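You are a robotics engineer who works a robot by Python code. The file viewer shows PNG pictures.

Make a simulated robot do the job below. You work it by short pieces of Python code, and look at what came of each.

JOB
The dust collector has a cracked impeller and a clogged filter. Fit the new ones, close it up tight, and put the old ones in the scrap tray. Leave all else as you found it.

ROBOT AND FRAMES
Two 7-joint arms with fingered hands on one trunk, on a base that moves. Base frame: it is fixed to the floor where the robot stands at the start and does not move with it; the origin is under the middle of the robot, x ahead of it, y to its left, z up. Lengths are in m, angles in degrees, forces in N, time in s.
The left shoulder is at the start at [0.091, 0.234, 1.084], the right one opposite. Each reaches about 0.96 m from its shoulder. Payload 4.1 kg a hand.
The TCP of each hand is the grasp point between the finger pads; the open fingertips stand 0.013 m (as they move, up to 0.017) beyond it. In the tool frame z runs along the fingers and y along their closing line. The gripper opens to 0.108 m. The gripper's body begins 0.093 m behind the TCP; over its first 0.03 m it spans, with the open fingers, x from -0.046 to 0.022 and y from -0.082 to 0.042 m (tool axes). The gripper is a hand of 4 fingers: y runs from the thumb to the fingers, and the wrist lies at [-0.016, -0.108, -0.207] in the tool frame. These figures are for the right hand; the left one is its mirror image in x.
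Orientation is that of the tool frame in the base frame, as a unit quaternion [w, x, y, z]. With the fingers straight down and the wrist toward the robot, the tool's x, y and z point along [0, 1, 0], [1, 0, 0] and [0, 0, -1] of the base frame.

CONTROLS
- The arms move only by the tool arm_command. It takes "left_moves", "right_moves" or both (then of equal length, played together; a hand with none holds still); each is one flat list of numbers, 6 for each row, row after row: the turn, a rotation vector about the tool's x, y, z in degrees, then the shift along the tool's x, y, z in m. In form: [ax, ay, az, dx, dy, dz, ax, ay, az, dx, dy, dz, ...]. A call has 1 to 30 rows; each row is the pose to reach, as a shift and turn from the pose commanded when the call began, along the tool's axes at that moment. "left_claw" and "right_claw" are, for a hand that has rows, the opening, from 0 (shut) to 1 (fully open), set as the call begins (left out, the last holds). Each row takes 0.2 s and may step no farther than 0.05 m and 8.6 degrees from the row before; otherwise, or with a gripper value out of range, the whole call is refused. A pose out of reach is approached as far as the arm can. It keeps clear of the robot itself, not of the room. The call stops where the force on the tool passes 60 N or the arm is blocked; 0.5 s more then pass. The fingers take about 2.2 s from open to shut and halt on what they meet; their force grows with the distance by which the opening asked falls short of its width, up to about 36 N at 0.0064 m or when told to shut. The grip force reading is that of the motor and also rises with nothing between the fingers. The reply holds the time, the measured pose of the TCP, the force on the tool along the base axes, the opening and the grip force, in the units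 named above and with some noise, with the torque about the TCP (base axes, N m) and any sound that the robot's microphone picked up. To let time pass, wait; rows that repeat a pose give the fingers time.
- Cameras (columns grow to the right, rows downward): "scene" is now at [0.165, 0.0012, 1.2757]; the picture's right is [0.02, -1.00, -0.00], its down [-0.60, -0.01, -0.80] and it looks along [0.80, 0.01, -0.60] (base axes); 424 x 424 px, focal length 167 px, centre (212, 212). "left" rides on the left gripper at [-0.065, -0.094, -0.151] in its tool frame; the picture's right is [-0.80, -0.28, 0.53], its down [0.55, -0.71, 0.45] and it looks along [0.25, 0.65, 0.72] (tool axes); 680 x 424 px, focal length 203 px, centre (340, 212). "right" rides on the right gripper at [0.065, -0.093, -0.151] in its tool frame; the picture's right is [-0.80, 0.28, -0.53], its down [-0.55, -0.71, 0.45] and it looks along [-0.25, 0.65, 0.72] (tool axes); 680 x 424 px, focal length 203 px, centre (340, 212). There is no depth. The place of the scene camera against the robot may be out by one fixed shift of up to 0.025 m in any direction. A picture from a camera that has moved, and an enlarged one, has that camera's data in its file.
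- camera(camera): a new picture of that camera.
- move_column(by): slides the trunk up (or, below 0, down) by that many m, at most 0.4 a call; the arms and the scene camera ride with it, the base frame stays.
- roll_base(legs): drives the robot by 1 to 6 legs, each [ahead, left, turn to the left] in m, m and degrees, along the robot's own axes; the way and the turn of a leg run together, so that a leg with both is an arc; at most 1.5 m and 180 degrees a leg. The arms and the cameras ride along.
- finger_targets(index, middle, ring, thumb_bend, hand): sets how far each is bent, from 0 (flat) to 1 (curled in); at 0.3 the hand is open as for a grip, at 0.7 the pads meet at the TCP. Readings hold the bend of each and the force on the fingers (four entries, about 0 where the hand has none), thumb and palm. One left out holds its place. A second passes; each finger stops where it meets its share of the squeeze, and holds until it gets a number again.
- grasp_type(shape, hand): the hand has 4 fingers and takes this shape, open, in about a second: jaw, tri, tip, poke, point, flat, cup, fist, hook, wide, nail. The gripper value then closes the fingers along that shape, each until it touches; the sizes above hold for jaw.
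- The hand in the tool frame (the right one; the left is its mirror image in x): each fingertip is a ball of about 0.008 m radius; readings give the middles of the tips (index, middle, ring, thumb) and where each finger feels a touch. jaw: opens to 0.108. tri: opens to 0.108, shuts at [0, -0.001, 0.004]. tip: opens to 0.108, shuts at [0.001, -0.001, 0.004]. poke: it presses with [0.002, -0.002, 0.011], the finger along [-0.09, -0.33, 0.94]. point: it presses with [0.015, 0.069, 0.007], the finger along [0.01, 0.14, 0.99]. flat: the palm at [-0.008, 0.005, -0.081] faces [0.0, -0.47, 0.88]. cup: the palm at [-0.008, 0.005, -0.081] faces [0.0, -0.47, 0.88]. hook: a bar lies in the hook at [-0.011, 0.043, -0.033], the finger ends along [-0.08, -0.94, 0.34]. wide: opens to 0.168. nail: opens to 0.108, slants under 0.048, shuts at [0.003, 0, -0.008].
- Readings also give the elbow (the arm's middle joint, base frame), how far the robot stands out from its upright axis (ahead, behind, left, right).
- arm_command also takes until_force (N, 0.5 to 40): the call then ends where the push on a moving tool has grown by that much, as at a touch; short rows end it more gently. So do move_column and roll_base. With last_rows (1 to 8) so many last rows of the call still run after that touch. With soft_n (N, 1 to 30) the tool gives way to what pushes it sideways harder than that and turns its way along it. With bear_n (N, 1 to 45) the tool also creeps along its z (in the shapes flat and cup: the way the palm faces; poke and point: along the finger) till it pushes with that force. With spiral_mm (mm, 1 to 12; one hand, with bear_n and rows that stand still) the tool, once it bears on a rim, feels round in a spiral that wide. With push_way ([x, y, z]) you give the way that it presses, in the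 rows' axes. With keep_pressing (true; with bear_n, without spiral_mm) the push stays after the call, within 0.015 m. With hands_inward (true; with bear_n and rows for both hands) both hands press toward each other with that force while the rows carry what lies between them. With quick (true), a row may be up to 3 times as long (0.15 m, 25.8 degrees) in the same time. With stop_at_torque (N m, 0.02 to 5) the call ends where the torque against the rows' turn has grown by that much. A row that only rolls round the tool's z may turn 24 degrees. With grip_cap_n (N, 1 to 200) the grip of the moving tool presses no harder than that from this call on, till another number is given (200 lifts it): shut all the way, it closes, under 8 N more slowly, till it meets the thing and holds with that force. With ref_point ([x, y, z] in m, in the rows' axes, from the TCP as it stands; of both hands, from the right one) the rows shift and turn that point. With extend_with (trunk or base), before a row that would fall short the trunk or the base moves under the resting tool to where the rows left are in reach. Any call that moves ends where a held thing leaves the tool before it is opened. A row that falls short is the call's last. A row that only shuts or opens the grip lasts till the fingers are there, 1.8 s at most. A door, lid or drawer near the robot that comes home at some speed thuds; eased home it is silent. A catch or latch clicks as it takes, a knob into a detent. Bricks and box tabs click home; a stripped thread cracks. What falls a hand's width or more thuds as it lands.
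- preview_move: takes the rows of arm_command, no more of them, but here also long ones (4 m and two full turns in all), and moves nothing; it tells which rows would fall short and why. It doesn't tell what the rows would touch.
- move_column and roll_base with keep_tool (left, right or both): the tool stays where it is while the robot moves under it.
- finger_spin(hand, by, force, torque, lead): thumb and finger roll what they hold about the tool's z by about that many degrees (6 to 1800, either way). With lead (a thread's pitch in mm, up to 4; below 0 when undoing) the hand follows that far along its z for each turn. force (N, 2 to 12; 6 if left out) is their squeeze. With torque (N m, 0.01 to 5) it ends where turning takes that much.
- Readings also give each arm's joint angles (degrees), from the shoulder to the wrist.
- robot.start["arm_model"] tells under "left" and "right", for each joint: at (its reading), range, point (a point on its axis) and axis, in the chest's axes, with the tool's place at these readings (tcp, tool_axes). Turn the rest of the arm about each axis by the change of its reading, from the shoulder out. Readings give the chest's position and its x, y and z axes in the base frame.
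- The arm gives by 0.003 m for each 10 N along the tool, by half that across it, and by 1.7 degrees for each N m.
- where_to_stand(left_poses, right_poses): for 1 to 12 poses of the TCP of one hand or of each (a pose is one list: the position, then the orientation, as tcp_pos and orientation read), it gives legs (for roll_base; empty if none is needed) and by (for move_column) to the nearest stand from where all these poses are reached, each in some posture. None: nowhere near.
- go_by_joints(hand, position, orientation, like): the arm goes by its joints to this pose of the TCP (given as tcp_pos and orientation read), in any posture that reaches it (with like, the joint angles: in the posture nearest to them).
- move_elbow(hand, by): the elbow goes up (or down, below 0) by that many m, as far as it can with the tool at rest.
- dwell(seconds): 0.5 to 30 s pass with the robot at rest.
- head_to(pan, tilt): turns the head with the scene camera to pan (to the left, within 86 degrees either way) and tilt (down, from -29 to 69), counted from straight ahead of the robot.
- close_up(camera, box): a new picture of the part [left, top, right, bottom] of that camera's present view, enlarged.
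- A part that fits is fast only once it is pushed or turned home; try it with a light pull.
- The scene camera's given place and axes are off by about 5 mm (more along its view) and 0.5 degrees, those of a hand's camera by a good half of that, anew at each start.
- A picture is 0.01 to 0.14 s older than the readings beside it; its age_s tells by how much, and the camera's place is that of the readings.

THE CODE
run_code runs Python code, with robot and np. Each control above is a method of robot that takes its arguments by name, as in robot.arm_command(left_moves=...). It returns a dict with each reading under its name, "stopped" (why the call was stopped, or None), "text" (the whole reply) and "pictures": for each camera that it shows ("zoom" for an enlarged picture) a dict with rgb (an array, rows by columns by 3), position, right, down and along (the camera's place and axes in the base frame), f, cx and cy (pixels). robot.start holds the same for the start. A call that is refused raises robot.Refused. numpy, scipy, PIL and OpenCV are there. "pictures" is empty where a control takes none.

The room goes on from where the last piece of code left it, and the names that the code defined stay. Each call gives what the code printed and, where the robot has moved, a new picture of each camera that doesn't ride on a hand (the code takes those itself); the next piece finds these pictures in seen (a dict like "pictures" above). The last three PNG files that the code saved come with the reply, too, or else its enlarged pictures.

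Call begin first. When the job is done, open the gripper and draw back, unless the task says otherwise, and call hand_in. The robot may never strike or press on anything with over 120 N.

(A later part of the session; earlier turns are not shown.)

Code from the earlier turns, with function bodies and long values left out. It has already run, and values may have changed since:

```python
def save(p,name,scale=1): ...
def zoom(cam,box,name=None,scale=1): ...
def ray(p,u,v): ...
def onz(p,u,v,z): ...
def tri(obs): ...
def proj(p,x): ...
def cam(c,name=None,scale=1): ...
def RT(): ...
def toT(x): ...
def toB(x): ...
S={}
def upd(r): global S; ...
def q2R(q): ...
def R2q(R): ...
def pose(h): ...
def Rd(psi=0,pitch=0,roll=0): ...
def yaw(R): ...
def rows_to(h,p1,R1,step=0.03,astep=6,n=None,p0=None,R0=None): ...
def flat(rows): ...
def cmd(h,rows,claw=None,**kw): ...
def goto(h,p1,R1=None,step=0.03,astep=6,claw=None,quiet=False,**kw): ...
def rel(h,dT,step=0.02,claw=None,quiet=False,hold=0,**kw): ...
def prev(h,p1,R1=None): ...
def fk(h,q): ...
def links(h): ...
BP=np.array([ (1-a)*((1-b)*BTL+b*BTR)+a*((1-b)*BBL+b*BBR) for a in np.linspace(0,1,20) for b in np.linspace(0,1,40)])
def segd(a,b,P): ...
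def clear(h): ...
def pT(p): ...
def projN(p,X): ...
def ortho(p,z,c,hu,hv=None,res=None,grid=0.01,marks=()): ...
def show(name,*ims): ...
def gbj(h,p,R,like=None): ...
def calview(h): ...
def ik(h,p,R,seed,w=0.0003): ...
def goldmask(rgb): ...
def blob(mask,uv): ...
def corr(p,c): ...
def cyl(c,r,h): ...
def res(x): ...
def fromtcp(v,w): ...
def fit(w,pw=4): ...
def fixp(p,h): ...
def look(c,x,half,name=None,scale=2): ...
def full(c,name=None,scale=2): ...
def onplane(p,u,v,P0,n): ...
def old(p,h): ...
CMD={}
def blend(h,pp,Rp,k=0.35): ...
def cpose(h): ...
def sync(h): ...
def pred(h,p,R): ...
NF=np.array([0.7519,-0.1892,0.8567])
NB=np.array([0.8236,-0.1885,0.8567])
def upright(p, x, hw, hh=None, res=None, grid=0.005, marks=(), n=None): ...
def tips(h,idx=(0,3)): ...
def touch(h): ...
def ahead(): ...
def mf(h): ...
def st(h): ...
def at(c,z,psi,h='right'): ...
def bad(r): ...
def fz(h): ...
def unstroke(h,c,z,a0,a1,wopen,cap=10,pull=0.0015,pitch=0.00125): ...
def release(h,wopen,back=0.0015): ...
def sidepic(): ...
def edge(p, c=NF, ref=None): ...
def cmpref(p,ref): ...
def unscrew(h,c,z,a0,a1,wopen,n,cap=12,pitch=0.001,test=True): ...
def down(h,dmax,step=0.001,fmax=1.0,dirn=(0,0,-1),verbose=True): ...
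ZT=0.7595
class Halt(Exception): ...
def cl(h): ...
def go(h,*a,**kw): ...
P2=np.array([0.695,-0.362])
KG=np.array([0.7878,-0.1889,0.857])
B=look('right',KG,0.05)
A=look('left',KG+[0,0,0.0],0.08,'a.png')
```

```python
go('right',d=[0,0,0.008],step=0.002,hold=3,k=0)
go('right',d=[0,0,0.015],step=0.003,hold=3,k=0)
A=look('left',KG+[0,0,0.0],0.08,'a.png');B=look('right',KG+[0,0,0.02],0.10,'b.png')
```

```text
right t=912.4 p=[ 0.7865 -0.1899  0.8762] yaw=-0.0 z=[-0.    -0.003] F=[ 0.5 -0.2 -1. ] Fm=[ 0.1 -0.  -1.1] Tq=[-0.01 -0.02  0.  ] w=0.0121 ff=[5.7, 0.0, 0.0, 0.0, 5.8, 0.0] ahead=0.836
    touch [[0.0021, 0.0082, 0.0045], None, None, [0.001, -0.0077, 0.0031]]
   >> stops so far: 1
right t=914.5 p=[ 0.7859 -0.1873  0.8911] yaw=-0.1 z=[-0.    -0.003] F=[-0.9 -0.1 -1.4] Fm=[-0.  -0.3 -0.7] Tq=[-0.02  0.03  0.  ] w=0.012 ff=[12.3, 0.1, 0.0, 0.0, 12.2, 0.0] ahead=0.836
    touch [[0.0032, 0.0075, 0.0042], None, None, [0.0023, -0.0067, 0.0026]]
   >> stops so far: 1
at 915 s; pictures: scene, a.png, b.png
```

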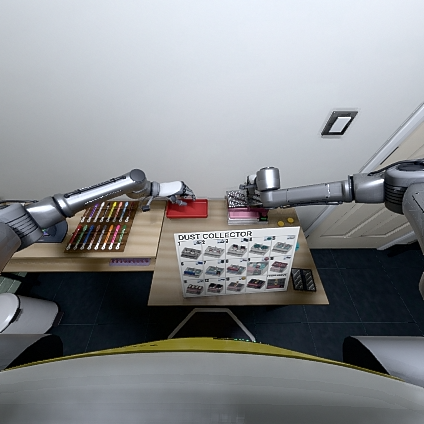

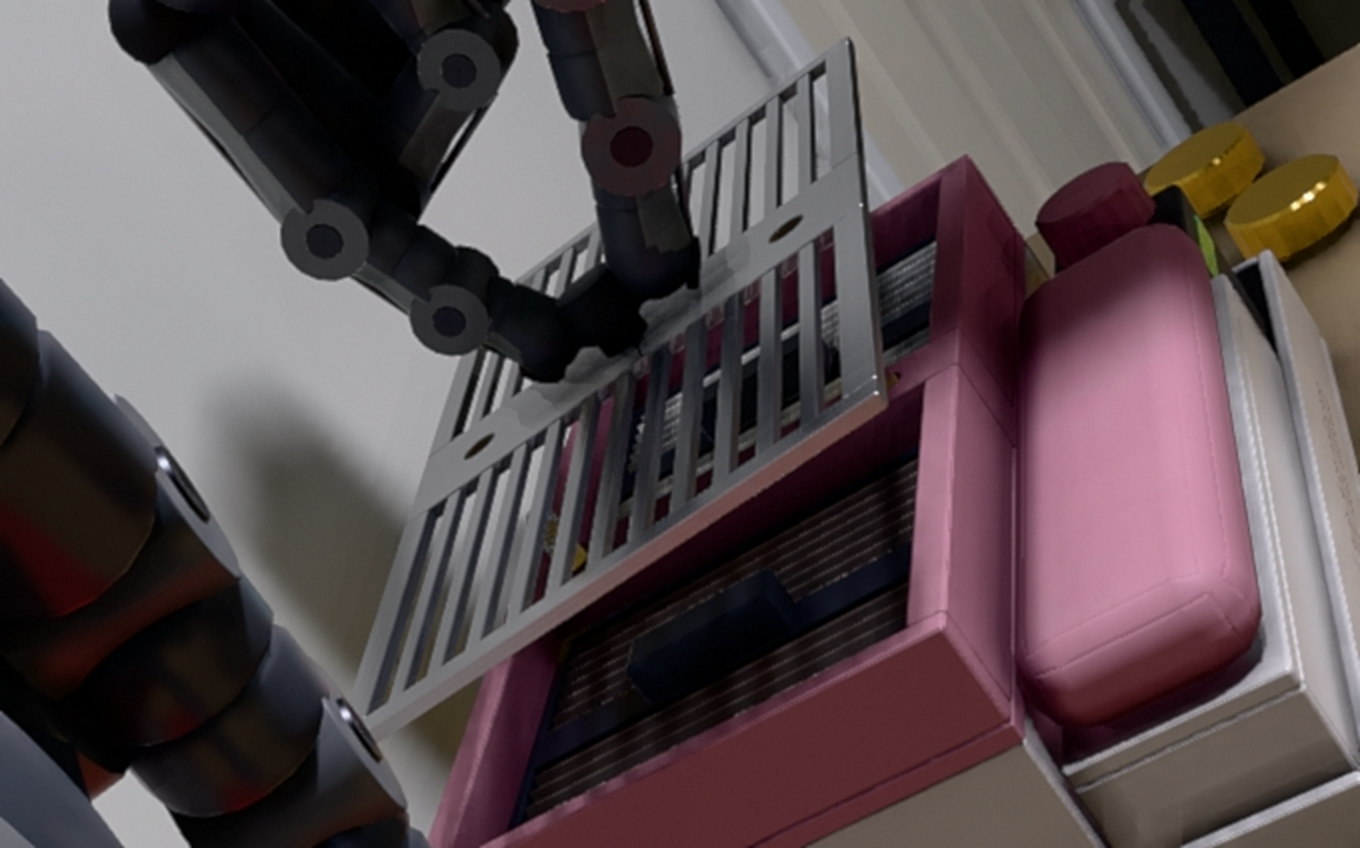

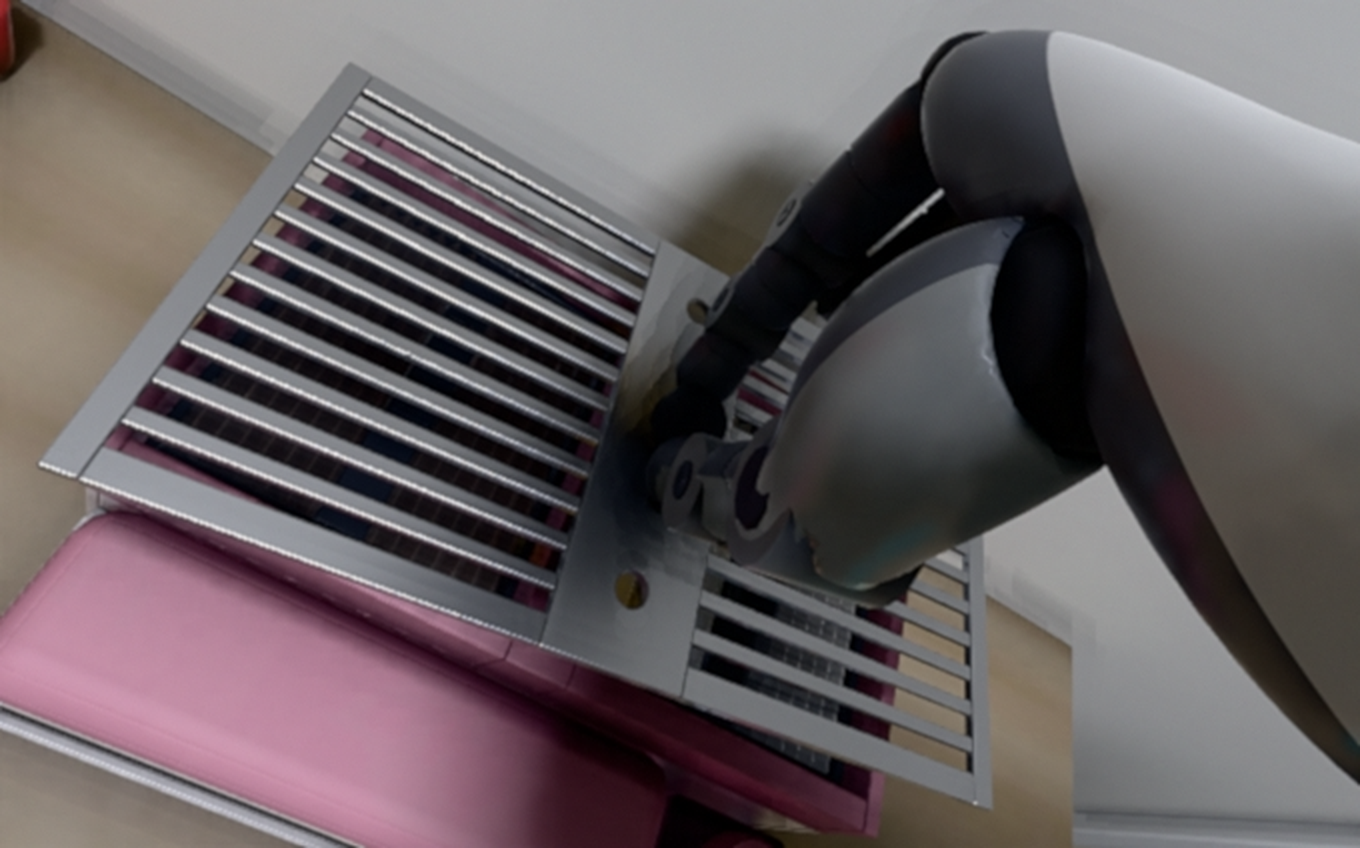

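```python
for i in range(3):
    upd(robot.dwell(seconds=0.5)); print(touch('right'),S['right_fingertips'][0],S['right_fingertips'][3],S['right_finger forces'])
P,R=pose('right')
B=look('right',P,0.025,'b.png');A=look('left',P,0.03,'a.png')
```

```text
[[0.0034, 0.0075, 0.0043], None, None, [0.0019, -0.007, 0.003]] [0.0025, 0.0136, 0.0039] [0.0004, -0.0122, 0.0038] [12.5, 0.1, 0.0, 0.0, 12.3, 0.0]
[[0.0027, 0.0079, 0.004], None, None, [0.002, -0.0064, 0.0029]] [0.0025, 0.0136, 0.0039] [0.0004, -0.0122, 0.0038] [12.5, 0.0, 0.0, 0.0, 12.4, 0.0]
[[0.0029, 0.0085, 0.0039], None, None, [0.0017, -0.0066, 0.0031]] [0.0025, 0.0136, 0.0039] [0.0004, -0.0122, 0.0038] [12.5, 0.0, 0.1, 0.1, 12.2, 0.0]
at 916 s; pictures: scene, b.png, a.png
```

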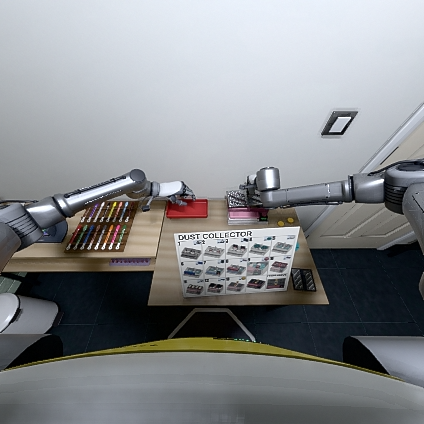

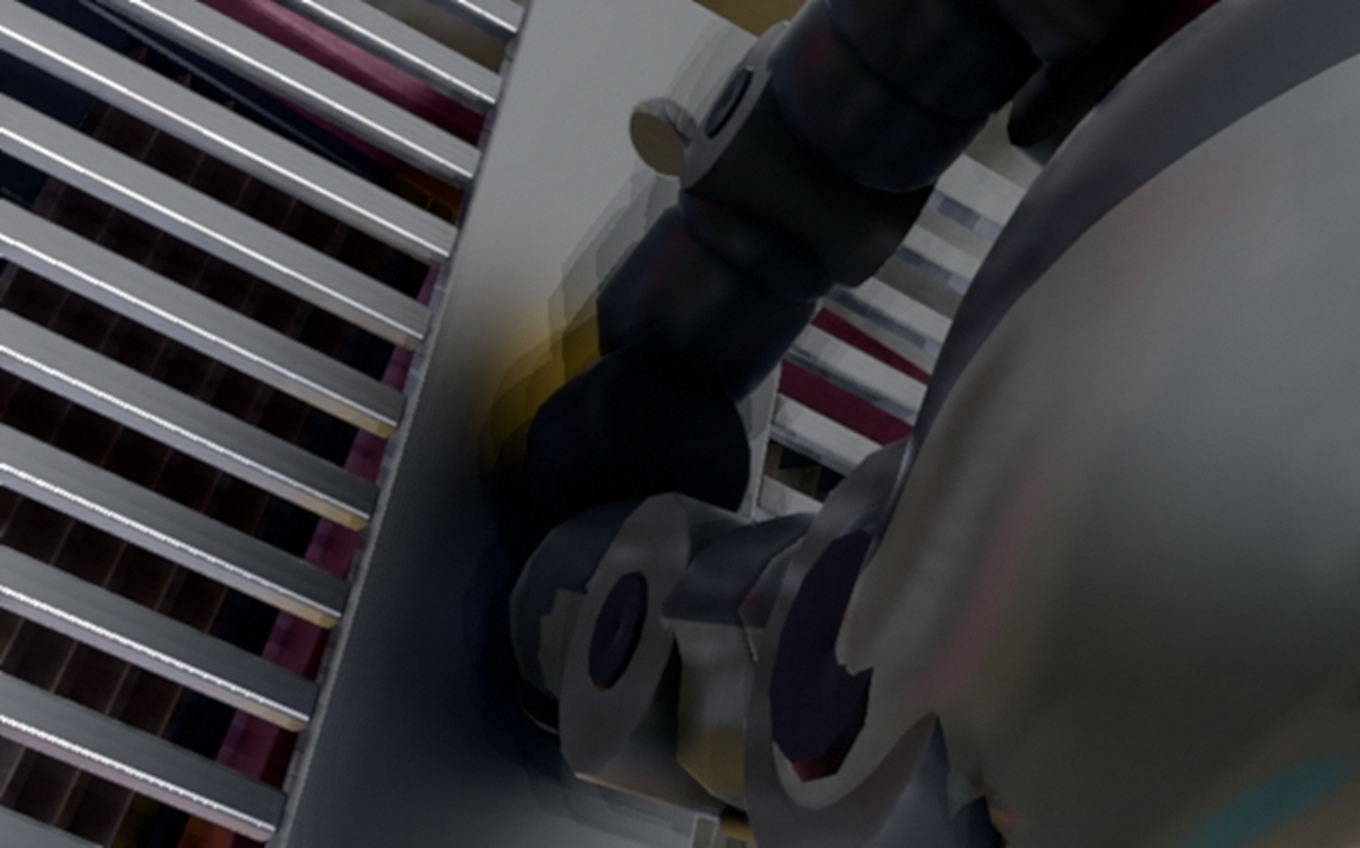

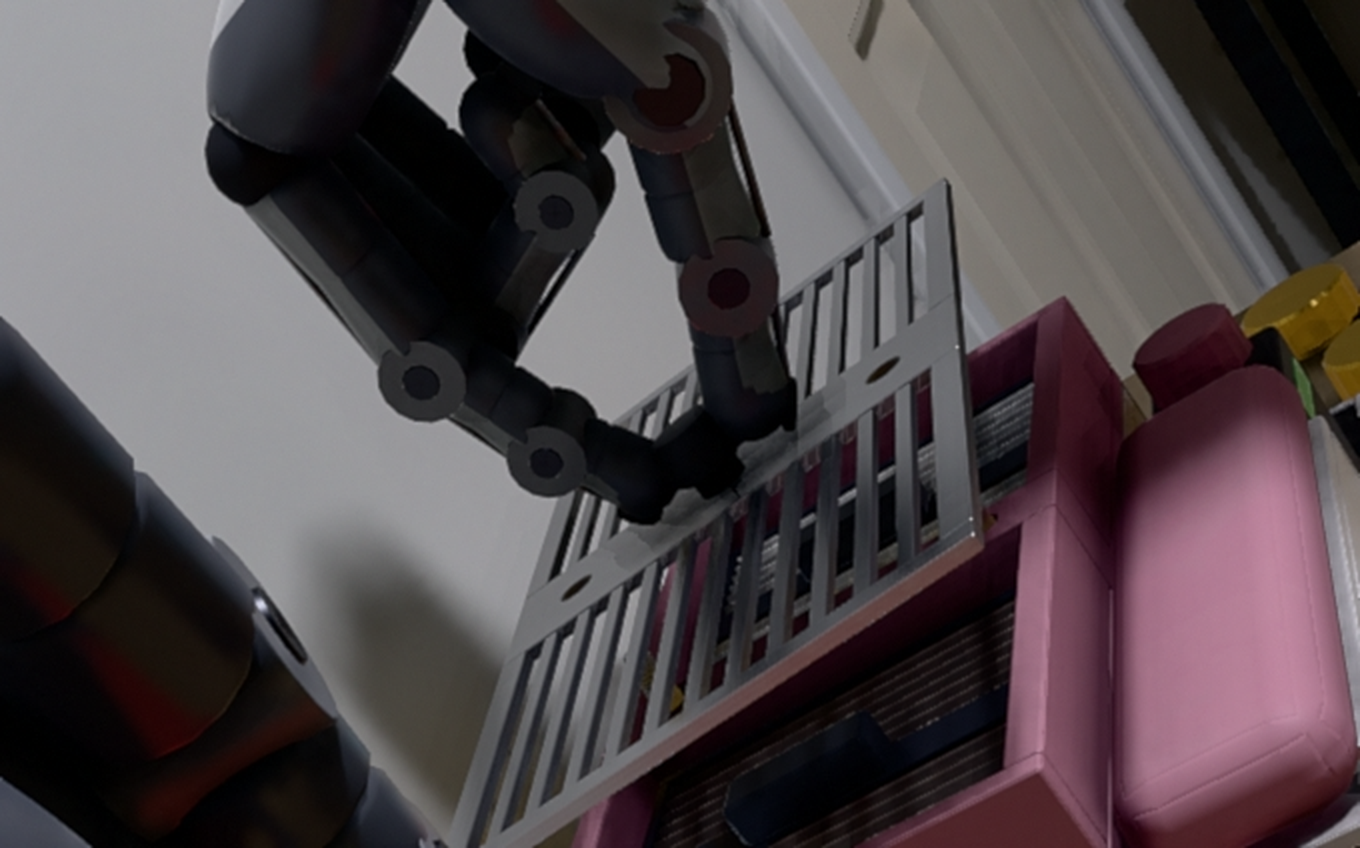

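```python
PG=np.array([0.800,-0.412])
go('right',*at(PG,0.892,0),step=0.012); clear('right')
P,R=pose('right');B=look('right',P,0.13)
show('a.png',ortho(B,P[2]-0.0155,P,0.09,0.13,grid=0.01))
```

```text
right t=921.2 p=[ 0.801  -0.4116  0.8906] yaw=-0.0 z=[-0.    -0.003] F=[0.1 0.4 0.4] Fm=[0.1 0.4 0.4] Tq=[-0.02 -0.01  0.02] w=0.0102 ff=[12.3, 0.0, 0.1, 0.1, 12.4, 0.1] ahead=0.850
    touch [[0.0003, 0.0092, 0.0053], None, None, [0.0005, -0.0073, 0.0031]]
   >> stops so far: 1
right q [59.8, 65.2, -99.6, 85.9, 29.4, -25.0, 82.9] elb [ 0.43 -0.53  1.29] wr [ 0.69 -0.43  1.1 ] board d: upper 0.36 fore 0.22 hand 0.22
at 921 s; pictures: scene, a.png
```

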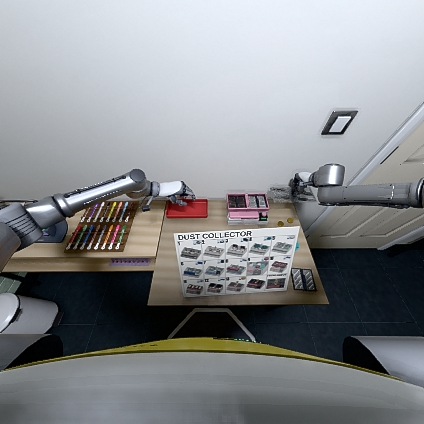

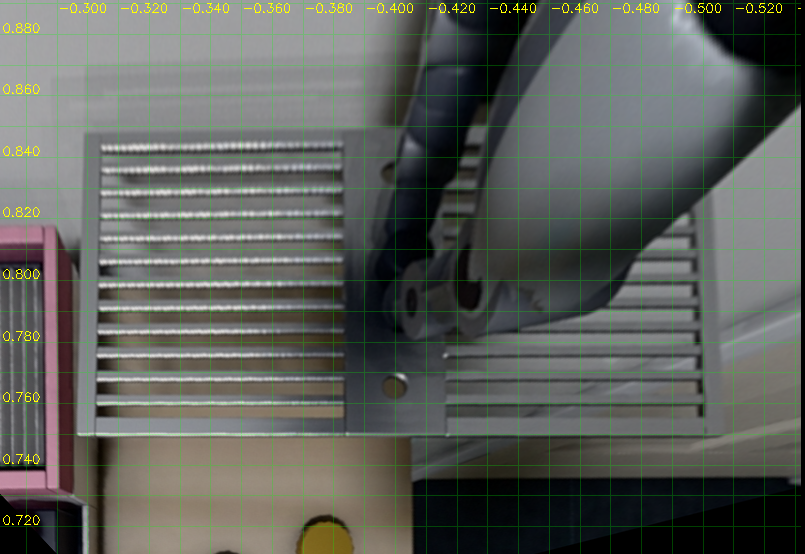

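```python
go('right',*at(PG,0.786,0),step=0.01); clear('right')
down('right',0.014,0.001,1.5)
B=look('right',np.r_[PG,0.77],0.10,'c.png')
```

```text
right t=924.1 p=[ 0.7986 -0.4114  0.7868] yaw=-0.0 z=[0.006 0.005] F=[ 0.1  0.9 -0.9] Fm=[ 0.1  0.9 -0.9] Tq=[-0.03  0.01 -0.01] w=0.0108 ff=[12.9, 0.0, 0.0, 0.0, 12.9, 0.0] ahead=0.849
    touch [[0.0017, 0.0081, 0.0046], None, None, [0.0013, -0.007, 0.0034]]
   >> stops so far: 1
right q [48.0, 54.1, -93.1, 68.3, 21.0, -18.1, 84.8] elb [ 0.43 -0.5   1.2 ] wr [ 0.69 -0.43  1.  ] board d: upper 0.28 fore 0.17 hand 0.21
down [(0.7823, 0.2), (0.7826, 0.1), (0.7803, 0.0), (0.7798, 0.4), (0.7786, 0.2), (0.7783, 0.6), (0.7779, 1.1), (0.7769, 3.2)] cmd [ 0.7998 -0.4111  0.7753] hit True
right t=934.9 p=[ 0.802  -0.4095  0.7769] yaw=-0.0 z=[0.006 0.005] F=[0.  0.1 2.3] Fm=[-0.5 -1.   2.2] Tq=[-0.01 -0.02  0.  ] w=0.0105 ff=[12.8, 0.1, 0.1, 0.0, 13.0, 0.0] ahead=0.850
    touch [[0.001, 0.0081, 0.0033], None, None, [0.0005, -0.0076, 0.0031]]
   >> stops so far: 1
at 935 s; pictures: scene, c.png
```

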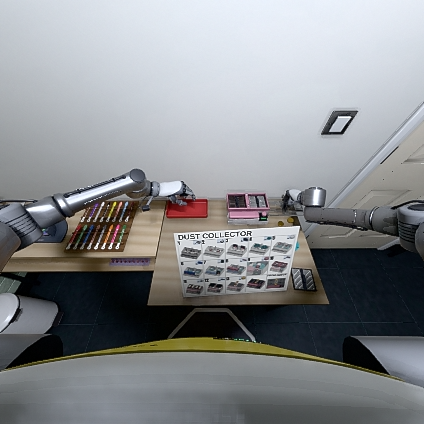

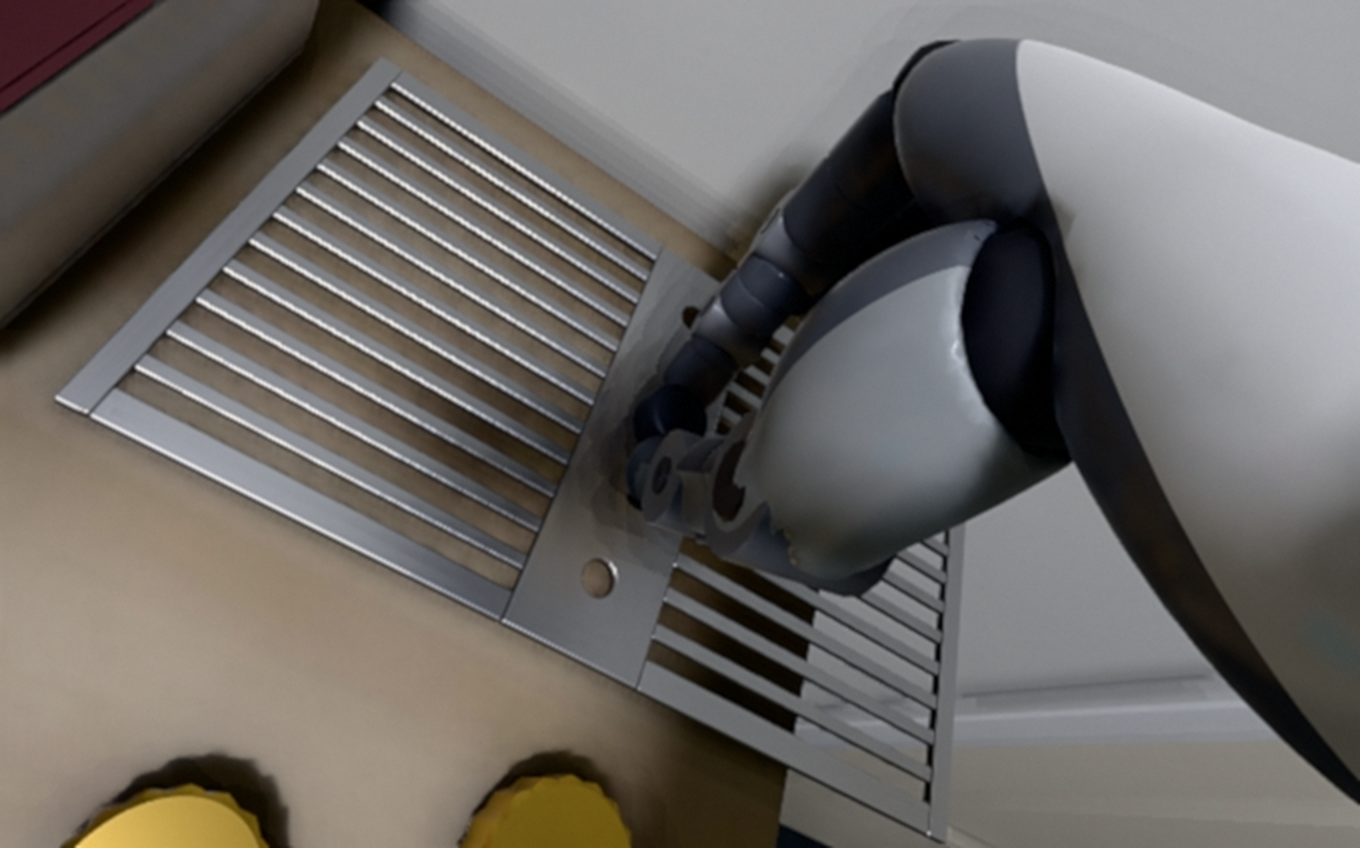

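```python
go('right',d=[0,0,0.0012],claw=0.028/0.108,hold=3,k=0)
go('right',d=[0,0,0.04],step=0.012,quiet=True)
go('right',[0.78,-0.38,0.93],Rd(0),quiet=True)
go('right',[0.78,-0.30,0.94],Rd(5,10),hold=3,quiet=True); clear('right')
go('left',[0.76,0.0,0.98],Rd(-50,0),quiet=True)
go('left',[0.77,-0.05,0.95],Rd(-35,5),hold=3,quiet=True); clear('left')
CC=np.array([0.788,-0.189,0.84])
A=look('left',CC,0.085,'b.png');B=look('right',CC,0.085,'c.png')
show('a.png',ortho(A,0.8425,CC,0.065,0.115),ortho(B,0.8425,CC,0.065,0.115))
```

```text
right t=936.2 p=[ 0.8006 -0.4108  0.777 ] yaw=0.1 z=[0.005 0.006] F=[-0.5  0.  -0.9] Fm=[0.3 0.2 0.5] Tq=[ 0.01 -0.03  0.  ] w=0.0294 ff=[0.0, 0.1, 0.0, 0.0, 0.0, 0.0] ahead=0.854
   >> stops so far: 1
right q [74.7, 61.1, -106.9, 97.9, 50.4, -36.5, 73.5] elb [ 0.47 -0.49  1.35] wr [ 0.71 -0.32  1.17] board d: upper 0.37 fore 0.23 hand 0.22
left t=944.3 p=[ 0.7676 -0.0378  0.9603] yaw=-41.1 z=[-0.059  0.03 ] F=[ 0.5 -0.5  0.4] Fm=[ 0.5 -0.5  0.4] Tq=[-0.01  0.02  0.01] w=0.0349 ff=[0.0, 0.1, 0.1, 0.0, 0.0, 0.1] ahead=0.846
   >> left hand out of reach, approached as far as the arm can: row 3 (row 3: joint 3, 5 at its end (1 is at the shoulder); short by 0.019 m and 6.0 degrees)
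   >> stops so far: 1
left q [114.4, 5.0, -146.7, 86.1, 165.3, 8.9, -5.1] elb [0.54 0.1  1.47] wr [0.7  0.04 1.18] board d: upper 0.41 fore 0.25 hand 0.23
at 944 s; pictures: scene, b.png, c.png, a.png
```

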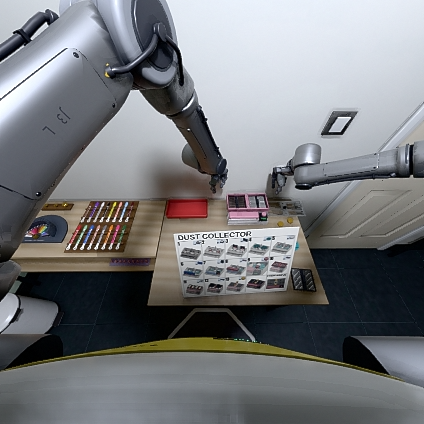

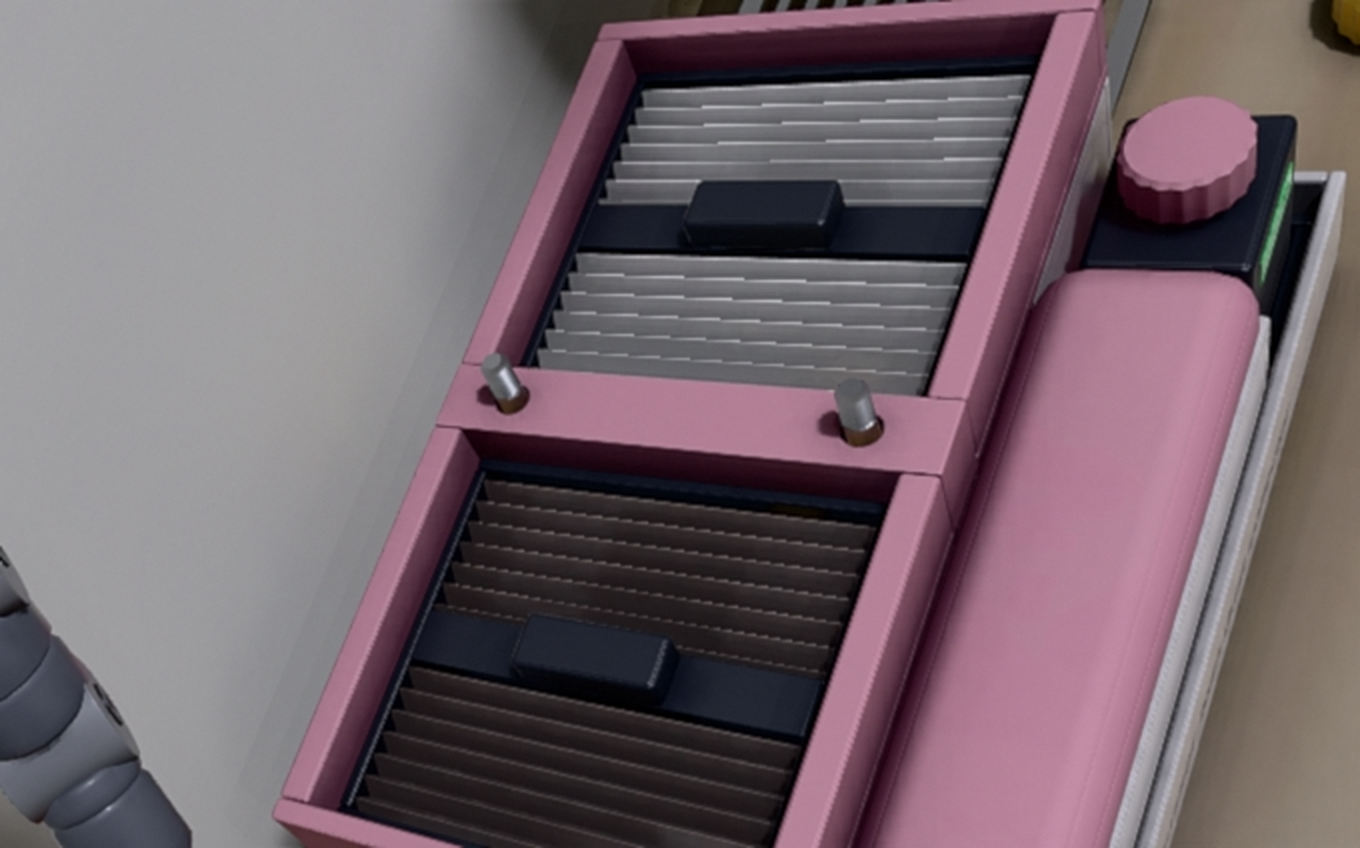

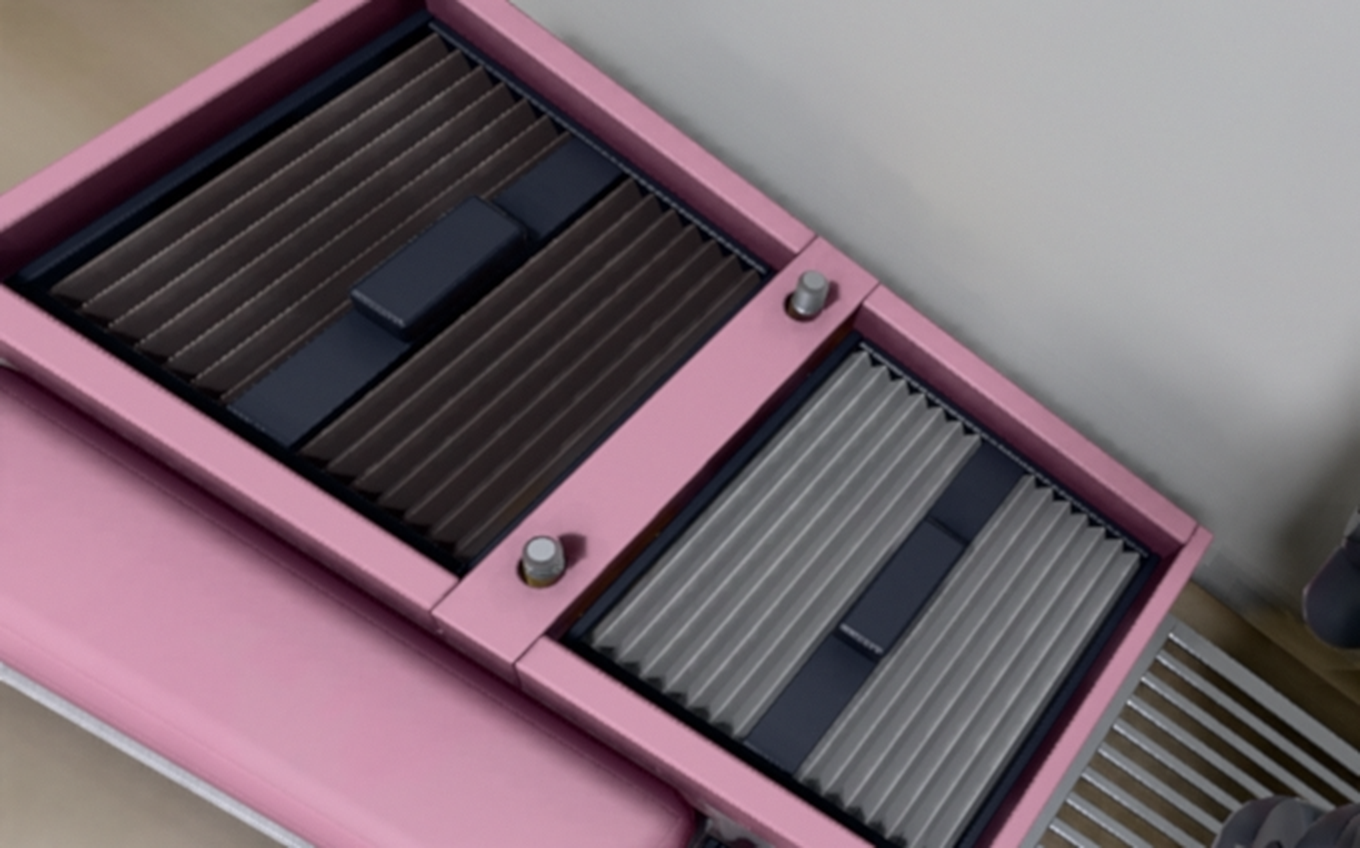

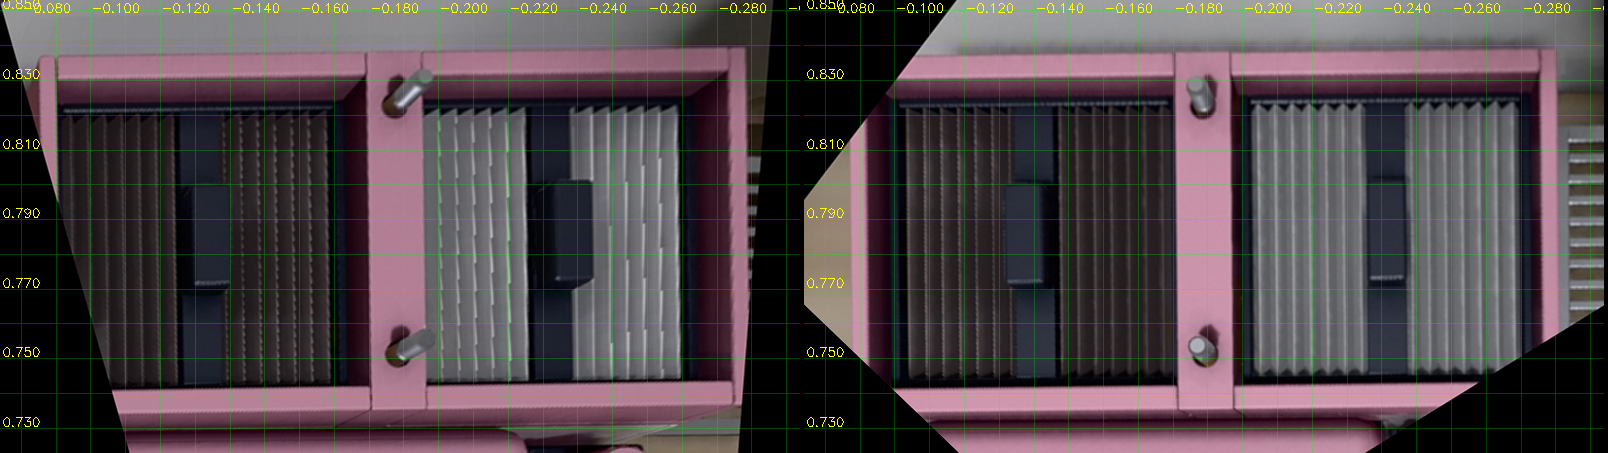

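```python
def t2(a,b,n): 
    x,e=tri([(A,a[0]/2,a[1]/2),(B,b[0]/2,b[1]/2)]); print(n,x,np.round(e,4)); return x
t2((937,477),(432,609),'bar FL top')
t2((932,398),(516,664),'bar FR(inner) top')
t2((466,428),(819,234),'bar BL ')
t2((852,388),(543,549),'stud F top')
t2((493,360),(812,279),'stud B top')
t2((818,682),(289,445),'spineL front-right')
t2((441,607),(618,176),'spineL back-right')
t2((411,660),(573,136),'spineL back-left')
t2((672,643),(404,327),'handleL top front-right')
t2((530,617),(522,229),'handleL top back-right')
t2((581,249),(980,442),'spineR back-left')
t2((483,461),(772,272),'filterL back-right corner')
FR_A,FR_B=A,B
go('left',[0.70,0.08,1.08],Rd(-45),quiet=True); clear('left')
go('left',[0.62,0.15,1.16],Rd(-40),quiet=True); clear('left')
q,e,pts=ik('left',np.array([0.62,0.15,1.16]),Rd(-20),[55,60,-55,125,60,-70,50]); print(q,e,pts[3])
q0=np.array(S['left_joint angles'])
for a in np.linspace(0,1,7):
    pts,R=fk('left',q0+(q-q0)*a); print(pts[3],pts[5],pts[7])
```

```text
bar FL top [ 0.7362 -0.1811  0.8412] [0.0001 0.0001]
bar FR(inner) top [ 0.7387 -0.1969  0.8423] [0.0028 0.0028]
bar BL  [ 0.8356 -0.1807  0.8407] [0.0033 0.0033]
stud F top [ 0.7518 -0.1896  0.8545] [0.0002 0.0002]
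stud B top [ 0.823  -0.1886  0.8554] [0. 0.]
spineL front-right [ 0.7467 -0.1419  0.8312] [0.0001 0.0001]
spineL back-right [ 0.8252 -0.1417  0.8326] [0.0001 0.0001]
spineL back-left [ 0.8274 -0.1292  0.831 ] [0.0003 0.0003]
handleL top front-right [ 0.7728 -0.1411  0.8383] [0.0003 0.0003]
handleL top back-right [ 0.8014 -0.1406  0.8392] [0.0001 0.0001]
spineR back-left [ 0.828  -0.2344  0.8307] [0.0006 0.0006]
filterL back-right corner [ 0.8291 -0.177   0.8329] [0.0002 0.0002]
left q [127.9, 29.2, -146.6, 116.5, 160.9, 16.9, -17.3] elb [0.5  0.22 1.6 ] wr [0.63 0.17 1.29] board d: upper 0.47 fore 0.29 hand 0.20
left t=948.3 p=[0.6692 0.1085 1.1101] yaw=-43.6 z=[-0.01  -0.022] F=[-0.6 -0.   0.5] Fm=[-0.6 -0.   0.5] Tq=[-0.01 -0.01 -0.02] w=0.0349 ff=[0.1, 0.0, 0.0, 0.1, 0.1, 0.0] ahead=0.846
   >> left hand out of reach, approached as far as the arm can: row 3 (row 3: joint 3, 5 at its end (1 is at the shoulder); short by 0.03 m and 2.0 degrees)
   >> stops so far: 1
left q [132.1, 36.4, -146.8, 123.2, 164.6, 15.8, -22.4] elb [0.48 0.27 1.63] wr [0.6  0.2  1.32] board d: upper 0.48 fore 0.31 hand 0.18
[  38.0597   35.0436  -25.5893  141.       42.1135 -112.       46.7814] 0.003884984857260457 [0.4349 0.4176 1.1197]
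[0.4779 0.2652 1.6285] [0.6001 0.2006 1.3184] [0.6658 0.1089 1.1133]
[0.531 0.281 1.546] [0.5761 0.1112 1.2533] [0.5047 0.0115 1.0539]
[0.5604 0.3026 1.4554] [0.5408 0.0372 1.2392] [ 0.4058 -0.0253  1.0585]
[0.5651 0.3287 1.3624] [0.5196 0.0006 1.2704] [ 0.3943 -0.0463  1.0783]
[0.5453 0.3578 1.2721] [0.5224 0.0182 1.3205] [ 0.4556 -0.0546  1.1083]
[0.5014 0.3883 1.1895] [0.5355 0.0914 1.3584] [ 0.5557 -0.001   1.1444]
[0.4349 0.4176 1.1197] [0.5304 0.2021 1.3675] [0.6238 0.1496 1.1594]
at 948 s; pictures: scene
```

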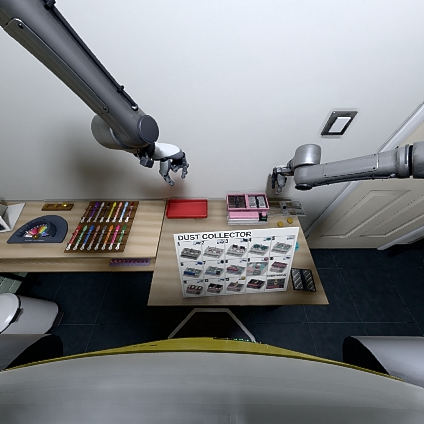

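```python
for i in range(3):
    upd(robot.move_elbow(hand='left',by=-0.12)); st('left'); clear('left')
sync('left')
```

```text
left t=948.8 p=[0.6696 0.1087 1.11  ] yaw=-43.6 z=[-0.01  -0.022] F=[ 0.1  1.4 -0.4] Fm=[ 0.1  1.4 -0.4] Tq=[-0.01  0.03  0.02] w=0.0349 ff=[0.0, 0.0, 0.0, 0.0, 0.0, 0.0] ahead=0.846
   >> left hand out of reach, approached as far as the arm can: row 1
   >> stops so far: 1
left q [132.1, 36.4, -146.8, 123.1, 164.6, 15.7, -22.3] elb [0.48 0.27 1.63] wr [0.6  0.2  1.32] board d: upper 0.48 fore 0.31 hand 0.18
left t=949.3 p=[0.6694 0.1089 1.1105] yaw=-43.6 z=[-0.01  -0.022] F=[ 0.2  0.4 -1.4] Fm=[ 0.2  0.4 -1.4] Tq=[-0.02  0.    0.  ] w=0.0349 ff=[0.1, 0.0, 0.0, 0.0, 0.0, 0.1] ahead=0.846
   >> left hand out of reach, approached as far as the arm can: row 1
   >> stops so far: 1
left q [132.1, 36.4, -146.8, 123.1, 164.6, 15.7, -22.3] elb [0.48 0.27 1.63] wr [0.6  0.2  1.32] board d: upper 0.48 fore 0.31 hand 0.18
left t=949.8 p=[0.6693 0.109  1.1104] yaw=-43.6 z=[-0.01  -0.022] F=[-0.7 -0.4 -0.5] Fm=[-0.7 -0.4 -0.5] Tq=[ 0.01 -0.01  0.  ] w=0.0349 ff=[0.0, 0.0, 0.1, 0.0, 0.0, 0.1] ahead=0.846
   >> left hand out of reach, approached as far as the arm can: row 1
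   >> stops so far: 1
left q [132.1, 36.4, -146.8, 123.1, 164.6, 15.7, -22.3] elb [0.48 0.27 1.63] wr [0.6  0.2  1.32] board d: upper 0.48 fore 0.31 hand 0.18
at 950 s; pictures: scene
```

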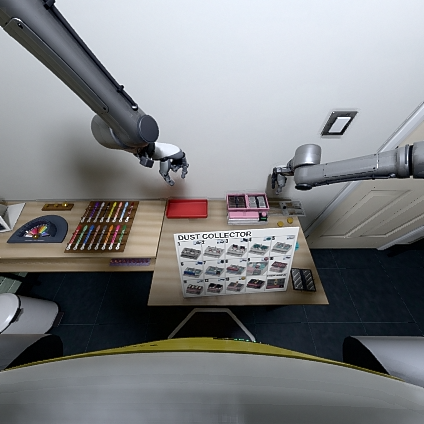

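```python
q0=np.array(S['left_joint angles'])
def pathinfo(h,q):
    q0=np.array(S[h+'_joint angles']); P=[fk(h,q0+(q-q0)*a)[0] for a in np.linspace(0,1,21)]
    T=np.array([p[7] for p in P]); d=min(min(segd(p[5],p[7],BP),segd(p[3],p[5],BP),segd(p[1],p[3],BP)) for p in P)
    print('q',np.round(q),'tcp min',T.min(0).round(2),'max',T.max(0).round(2),'board %.2f'%d)
for p,ps in [([0.68,0.2,1.15],-70),([0.68,0.25,1.2],-60),([0.7,0.3,1.2],-45),([0.66,0.3,1.25],-80)]:
    q,e,pts=ik('left',np.array(p),Rd(ps),[70,70,-75,120,100,-55,0]); print(p,ps,'%.4f'%e,pts[3].round(2),end=' '); pathinfo('left',q)
```

```text
[0.68, 0.2, 1.15] -70 0.0000 [0.41 0.55 1.39] q [ 72.  75. -68. 120. 100. -49. -12.] tcp min [0.59 0.02 1.09] max [0.68 0.2  1.15] board 0.11
[0.68, 0.25, 1.2] -60 0.0000 [0.37 0.57 1.42] q [ 74.  83. -66. 122. 103. -50.  -6.] tcp min [0.6  0.03 1.1 ] max [0.68 0.25 1.2 ] board 0.12
[0.7, 0.3, 1.2] -45 0.0000 [0.35 0.58 1.43] q [ 73.  87. -69. 121.  95. -48.   7.] tcp min [0.61 0.04 1.1 ] max [0.7 0.3 1.2] board 0.13
[0.66, 0.3, 1.25] -80 0.0000 [0.36 0.57 1.43] q [ 73.  85. -57. 111. 126. -67. -39.] tcp min [0.61 0.02 1.1 ] max [0.67 0.3  1.25] board 0.14
at 950 s; pictures: none, as the robot has not moved
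```

```python
p=np.array([0.70,0.30,1.2]); q,e,pts=ik('left',p,Rd(-60),[70,70,-70,120,100,-60,0]); pathinfo('left',q)
gbj('left',p,Rd(-60),like=q); CMD['left']=(p,Rd(-60))
go('right',[0.72,-0.36,1.03],Rd(0),quiet=True); clear('right')
go('left',[0.70,0.22,1.08],Rd(-70),quiet=True); clear('left')
upd(robot.roll_base(legs=[[0,-0.10,0]])); print(S['stopped'],toT(np.r_[S['robot x, y, heading'][:2],0]),S['robot x, y, heading'][2])
upd(robot.move_column(by=-0.05)); print(S['stopped'],toT(S['chest position']))
sync('left');sync('right');st('left');st('right');clear('left');clear('right')
pred('left',[0.7875,-0.189,0.846],Rd(-90));pred('left',[0.655,0.13,0.78],Rd(-90));pred('right',[0.7875,-0.189,0.846],Rd(90));pred('left',[0.7875,-0.137,0.846],Rd(0))
```

```text
q [ 69.  84. -61. 114. 109. -54. -17.] tcp min [0.61 0.02 1.1 ] max [0.7 0.3 1.2] board 0.13
left t=953.2 p=[0.6998 0.3007 1.2001] yaw=-60.2 z=[-0.004 -0.001] F=[ 0.7 -0.6  0.3] Fm=[ 0.7 -0.6  0.3] Tq=[0.01 0.01 0.  ] w=0.0349 ff=[0.1, 0.1, 0.1, 0.0, 0.0, 0.0] ahead=0.846
   >> stops so far: 1
left q [68.3, 84.1, -58.5, 114.5, 108.9, -55.6, -16.4] elb [0.36 0.58 1.41] wr [0.66 0.4  1.41] board d: upper 0.46 fore 0.49 hand 0.31
right q [74.6, 81.4, -104.2, 118.1, 33.2, -40.7, 86.2] elb [ 0.37 -0.57  1.4 ] wr [ 0.61 -0.38  1.24] board d: upper 0.44 fore 0.24 hand 0.19
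left q [63.5, 71.7, -65.9, 115.2, 96.7, -48.0, -17.3] elb [0.42 0.55 1.34] wr [0.67 0.33 1.29] board d: upper 0.44 fore 0.37 hand 0.22
None [ 0.0986 -0.097   0.    ] 13.8
None [ 0.1037 -0.0983  1.2851]
left t=960.2 p=[0.7    0.121  1.0315] yaw=-69.7 z=[-0.002  0.002] F=[-0.1  0.8  0.1] Fm=[-0.1  0.8  0.1] Tq=[0.   0.   0.04] w=0.0349 ff=[0.0, 0.0, 0.0, 0.0, 0.0, 0.0] ahead=0.771
   >> stops so far: 1
right t=960.2 p=[ 0.7196 -0.4605  0.9819] yaw=0.2 z=[-0.001  0.002] F=[-0.1 -0.6  0.1] Fm=[-0.1 -0.6  0.1] Tq=[ 0.   -0.02  0.  ] w=0.0271 ff=[0.0, 0.0, 0.1, 0.0, 0.1, 0.0] ahead=0.771
   >> stops so far: 1
left q [63.5, 71.7, -65.9, 115.3, 96.7, -48.0, -17.2] elb [0.42 0.45 1.29] wr [0.67 0.23 1.24] board d: upper 0.37 fore 0.29 hand 0.20
right q [75.2, 81.8, -104.3, 118.6, 33.8, -40.8, 85.7] elb [ 0.37 -0.67  1.35] wr [ 0.61 -0.48  1.19] board d: upper 0.43 fore 0.26 hand 0.23
pred left [ 68.  13. -70.  55.  97. -51. -48.] err 0.0001 elb [0.55 0.12 1.15] wr [ 0.8  -0.08  1.05] board d: upper 0.13 fore 0.13 hand 0.29
pred left [ 45.  56. -70.  95. 100. -45. -59.] err 0.0000 elb [0.42 0.41 1.15] wr [0.67 0.24 0.99] board d: upper 0.30 fore 0.19 hand 0.21
pred right [ 59.  33. -63.  70.  98. -58. -56.] err 0.0001 elb [ 0.52 -0.46  1.14] wr [ 0.8  -0.3   1.05] board d: upper 0.20 fore 0.16 hand 0.27
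pred left [ 53.  16. -71.  80.  19. -73.  80.] err 0.0000 elb [0.5  0.17 1.07] wr [ 0.68 -0.12  1.05] board d: upper 0.06 fore 0.05 hand 0.17
at 960 s; pictures: scene
```

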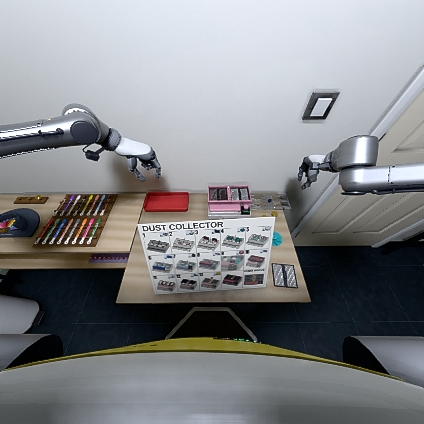

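```python
upd(robot.move_elbow(hand='right',by=-0.17)); clear('right')
go('right',[0.74,-0.46,0.99],Rd(30),quiet=True,astep=4); clear('right')
go('right',[0.76,-0.45,0.95],Rd(60,-15),quiet=True,astep=4); clear('right')
upd(robot.grasp_type(shape='wide',hand='left'))
go('left',[0.72,0.0,1.04],Rd(-35),claw=0.118/0.168,quiet=True,astep=4); clear('left')
go('left',[0.75,-0.12,1.0],Rd(0),quiet=True,astep=4); clear('left')
st('left'); print(S['left_fingertips'])
pred('left',[0.787,-0.189,0.84],Rd(0))
```

```text
right q [31.3, 69.2, -42.4, 118.4, 40.7, -64.9, 56.7] elb [ 0.33 -0.67  1.18] wr [ 0.61 -0.48  1.19] board d: upper 0.40 fore 0.26 hand 0.23
right q [38.2, 72.9, -45.1, 110.0, 68.1, -49.6, 15.4] elb [ 0.34 -0.68  1.22] wr [ 0.65 -0.53  1.2 ] board d: upper 0.41 fore 0.31 hand 0.26
right q [35.1, 64.6, -35.3, 90.2, 109.1, -50.4, -50.0] elb [ 0.36 -0.65  1.17] wr [ 0.69 -0.59  1.12] board d: upper 0.38 fore 0.34 hand 0.29
left q [63.5, 55.3, -68.0, 121.6, 50.1, -62.2, 50.7] elb [0.48 0.38 1.23] wr [0.64 0.07 1.25] board d: upper 0.31 fore 0.23 hand 0.20
left q [67.1, 28.8, -72.5, 105.6, 34.4, -88.8, 87.9] elb [0.55 0.22 1.18] wr [ 0.64 -0.1   1.21] board d: upper 0.18 fore 0.17 hand 0.19
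left t=972.6 p=[ 0.7511 -0.1217  0.9989] yaw=-0.3 z=[-0.     0.007] F=[-0.2 -0.3  0.3] Fm=[-0.2 -0.3  0.3] Tq=[-0.01  0.02  0.03] w=0.1184 ff=[0.0, 0.0, 0.0, 0.1, 0.0, 0.0] ahead=0.838
   >> stops so far: 1
[[-0.0091, 0.0655, 0.001], [0.0095, 0.0664, 0.0015], [0.0284, 0.067, -0.0023], [0.008, -0.0662, -0.0012]]
pred left [ 62.  12. -82.  74.  26. -69.  89.] err 0.0000 elb [0.53 0.12 1.11] wr [ 0.68 -0.17  1.05] board d: upper 0.08 fore 0.08 hand 0.16
at 973 s; pictures: scene
```

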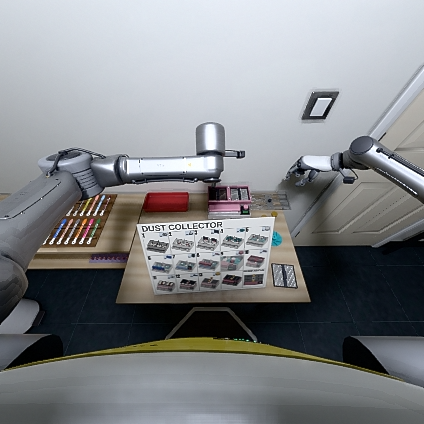

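```python
upd(robot.move_elbow(hand='left',by=0.13)); clear('left')
FC=np.array([0.7872,-0.189,0.8415])
pF=np.array([0.7872,-0.1975,0.8405])
go('left',pF+[-0.005,0,0.08],Rd(0),quiet=True); clear('left')
go('left',pF+[0,0,0.025],Rd(0),step=0.012,hold=3); clear('left')
A=look('left',FC,0.09,'b.png');B=look('right',FC,0.08,'c.png')
show('a.png',upright(B,FC+[0,0,0.01],0.09,0.05,n=[0,1,0],marks=tips('left',(0,1,2,3))),ortho(A,0.8415,FC,0.07,0.11))
```

```text
left q [86.9, 33.9, -96.5, 107.6, 45.0, -72.6, 105.6] elb [0.57 0.22 1.3 ] wr [ 0.64 -0.1   1.21] board d: upper 0.28 fore 0.22 hand 0.19
left q [82.6, 18.1, -99.2, 86.0, 43.2, -66.6, 104.5] elb [0.57 0.13 1.24] wr [ 0.67 -0.18  1.13] board d: upper 0.22 fore 0.18 hand 0.18
left t=976.9 p=[ 0.7865 -0.1967  0.8663] yaw=0.1 z=[ 0.003 -0.   ] F=[-0.2 -0.  -0.5] Fm=[ 0.3 -0.2 -0. ] Tq=[-0.   -0.02  0.03] w=0.1184 ff=[0.0, 0.0, 0.0, 0.0, 0.1, 0.1] ahead=0.873
   >> stops so far: 1
left q [78.0, 14.8, -101.9, 79.5, 39.3, -62.8, 105.3] elb [0.56 0.11 1.21] wr [ 0.68 -0.18  1.08] board d: upper 0.19 fore 0.15 hand 0.16
at 977 s; pictures: scene, b.png, c.png, a.png
```

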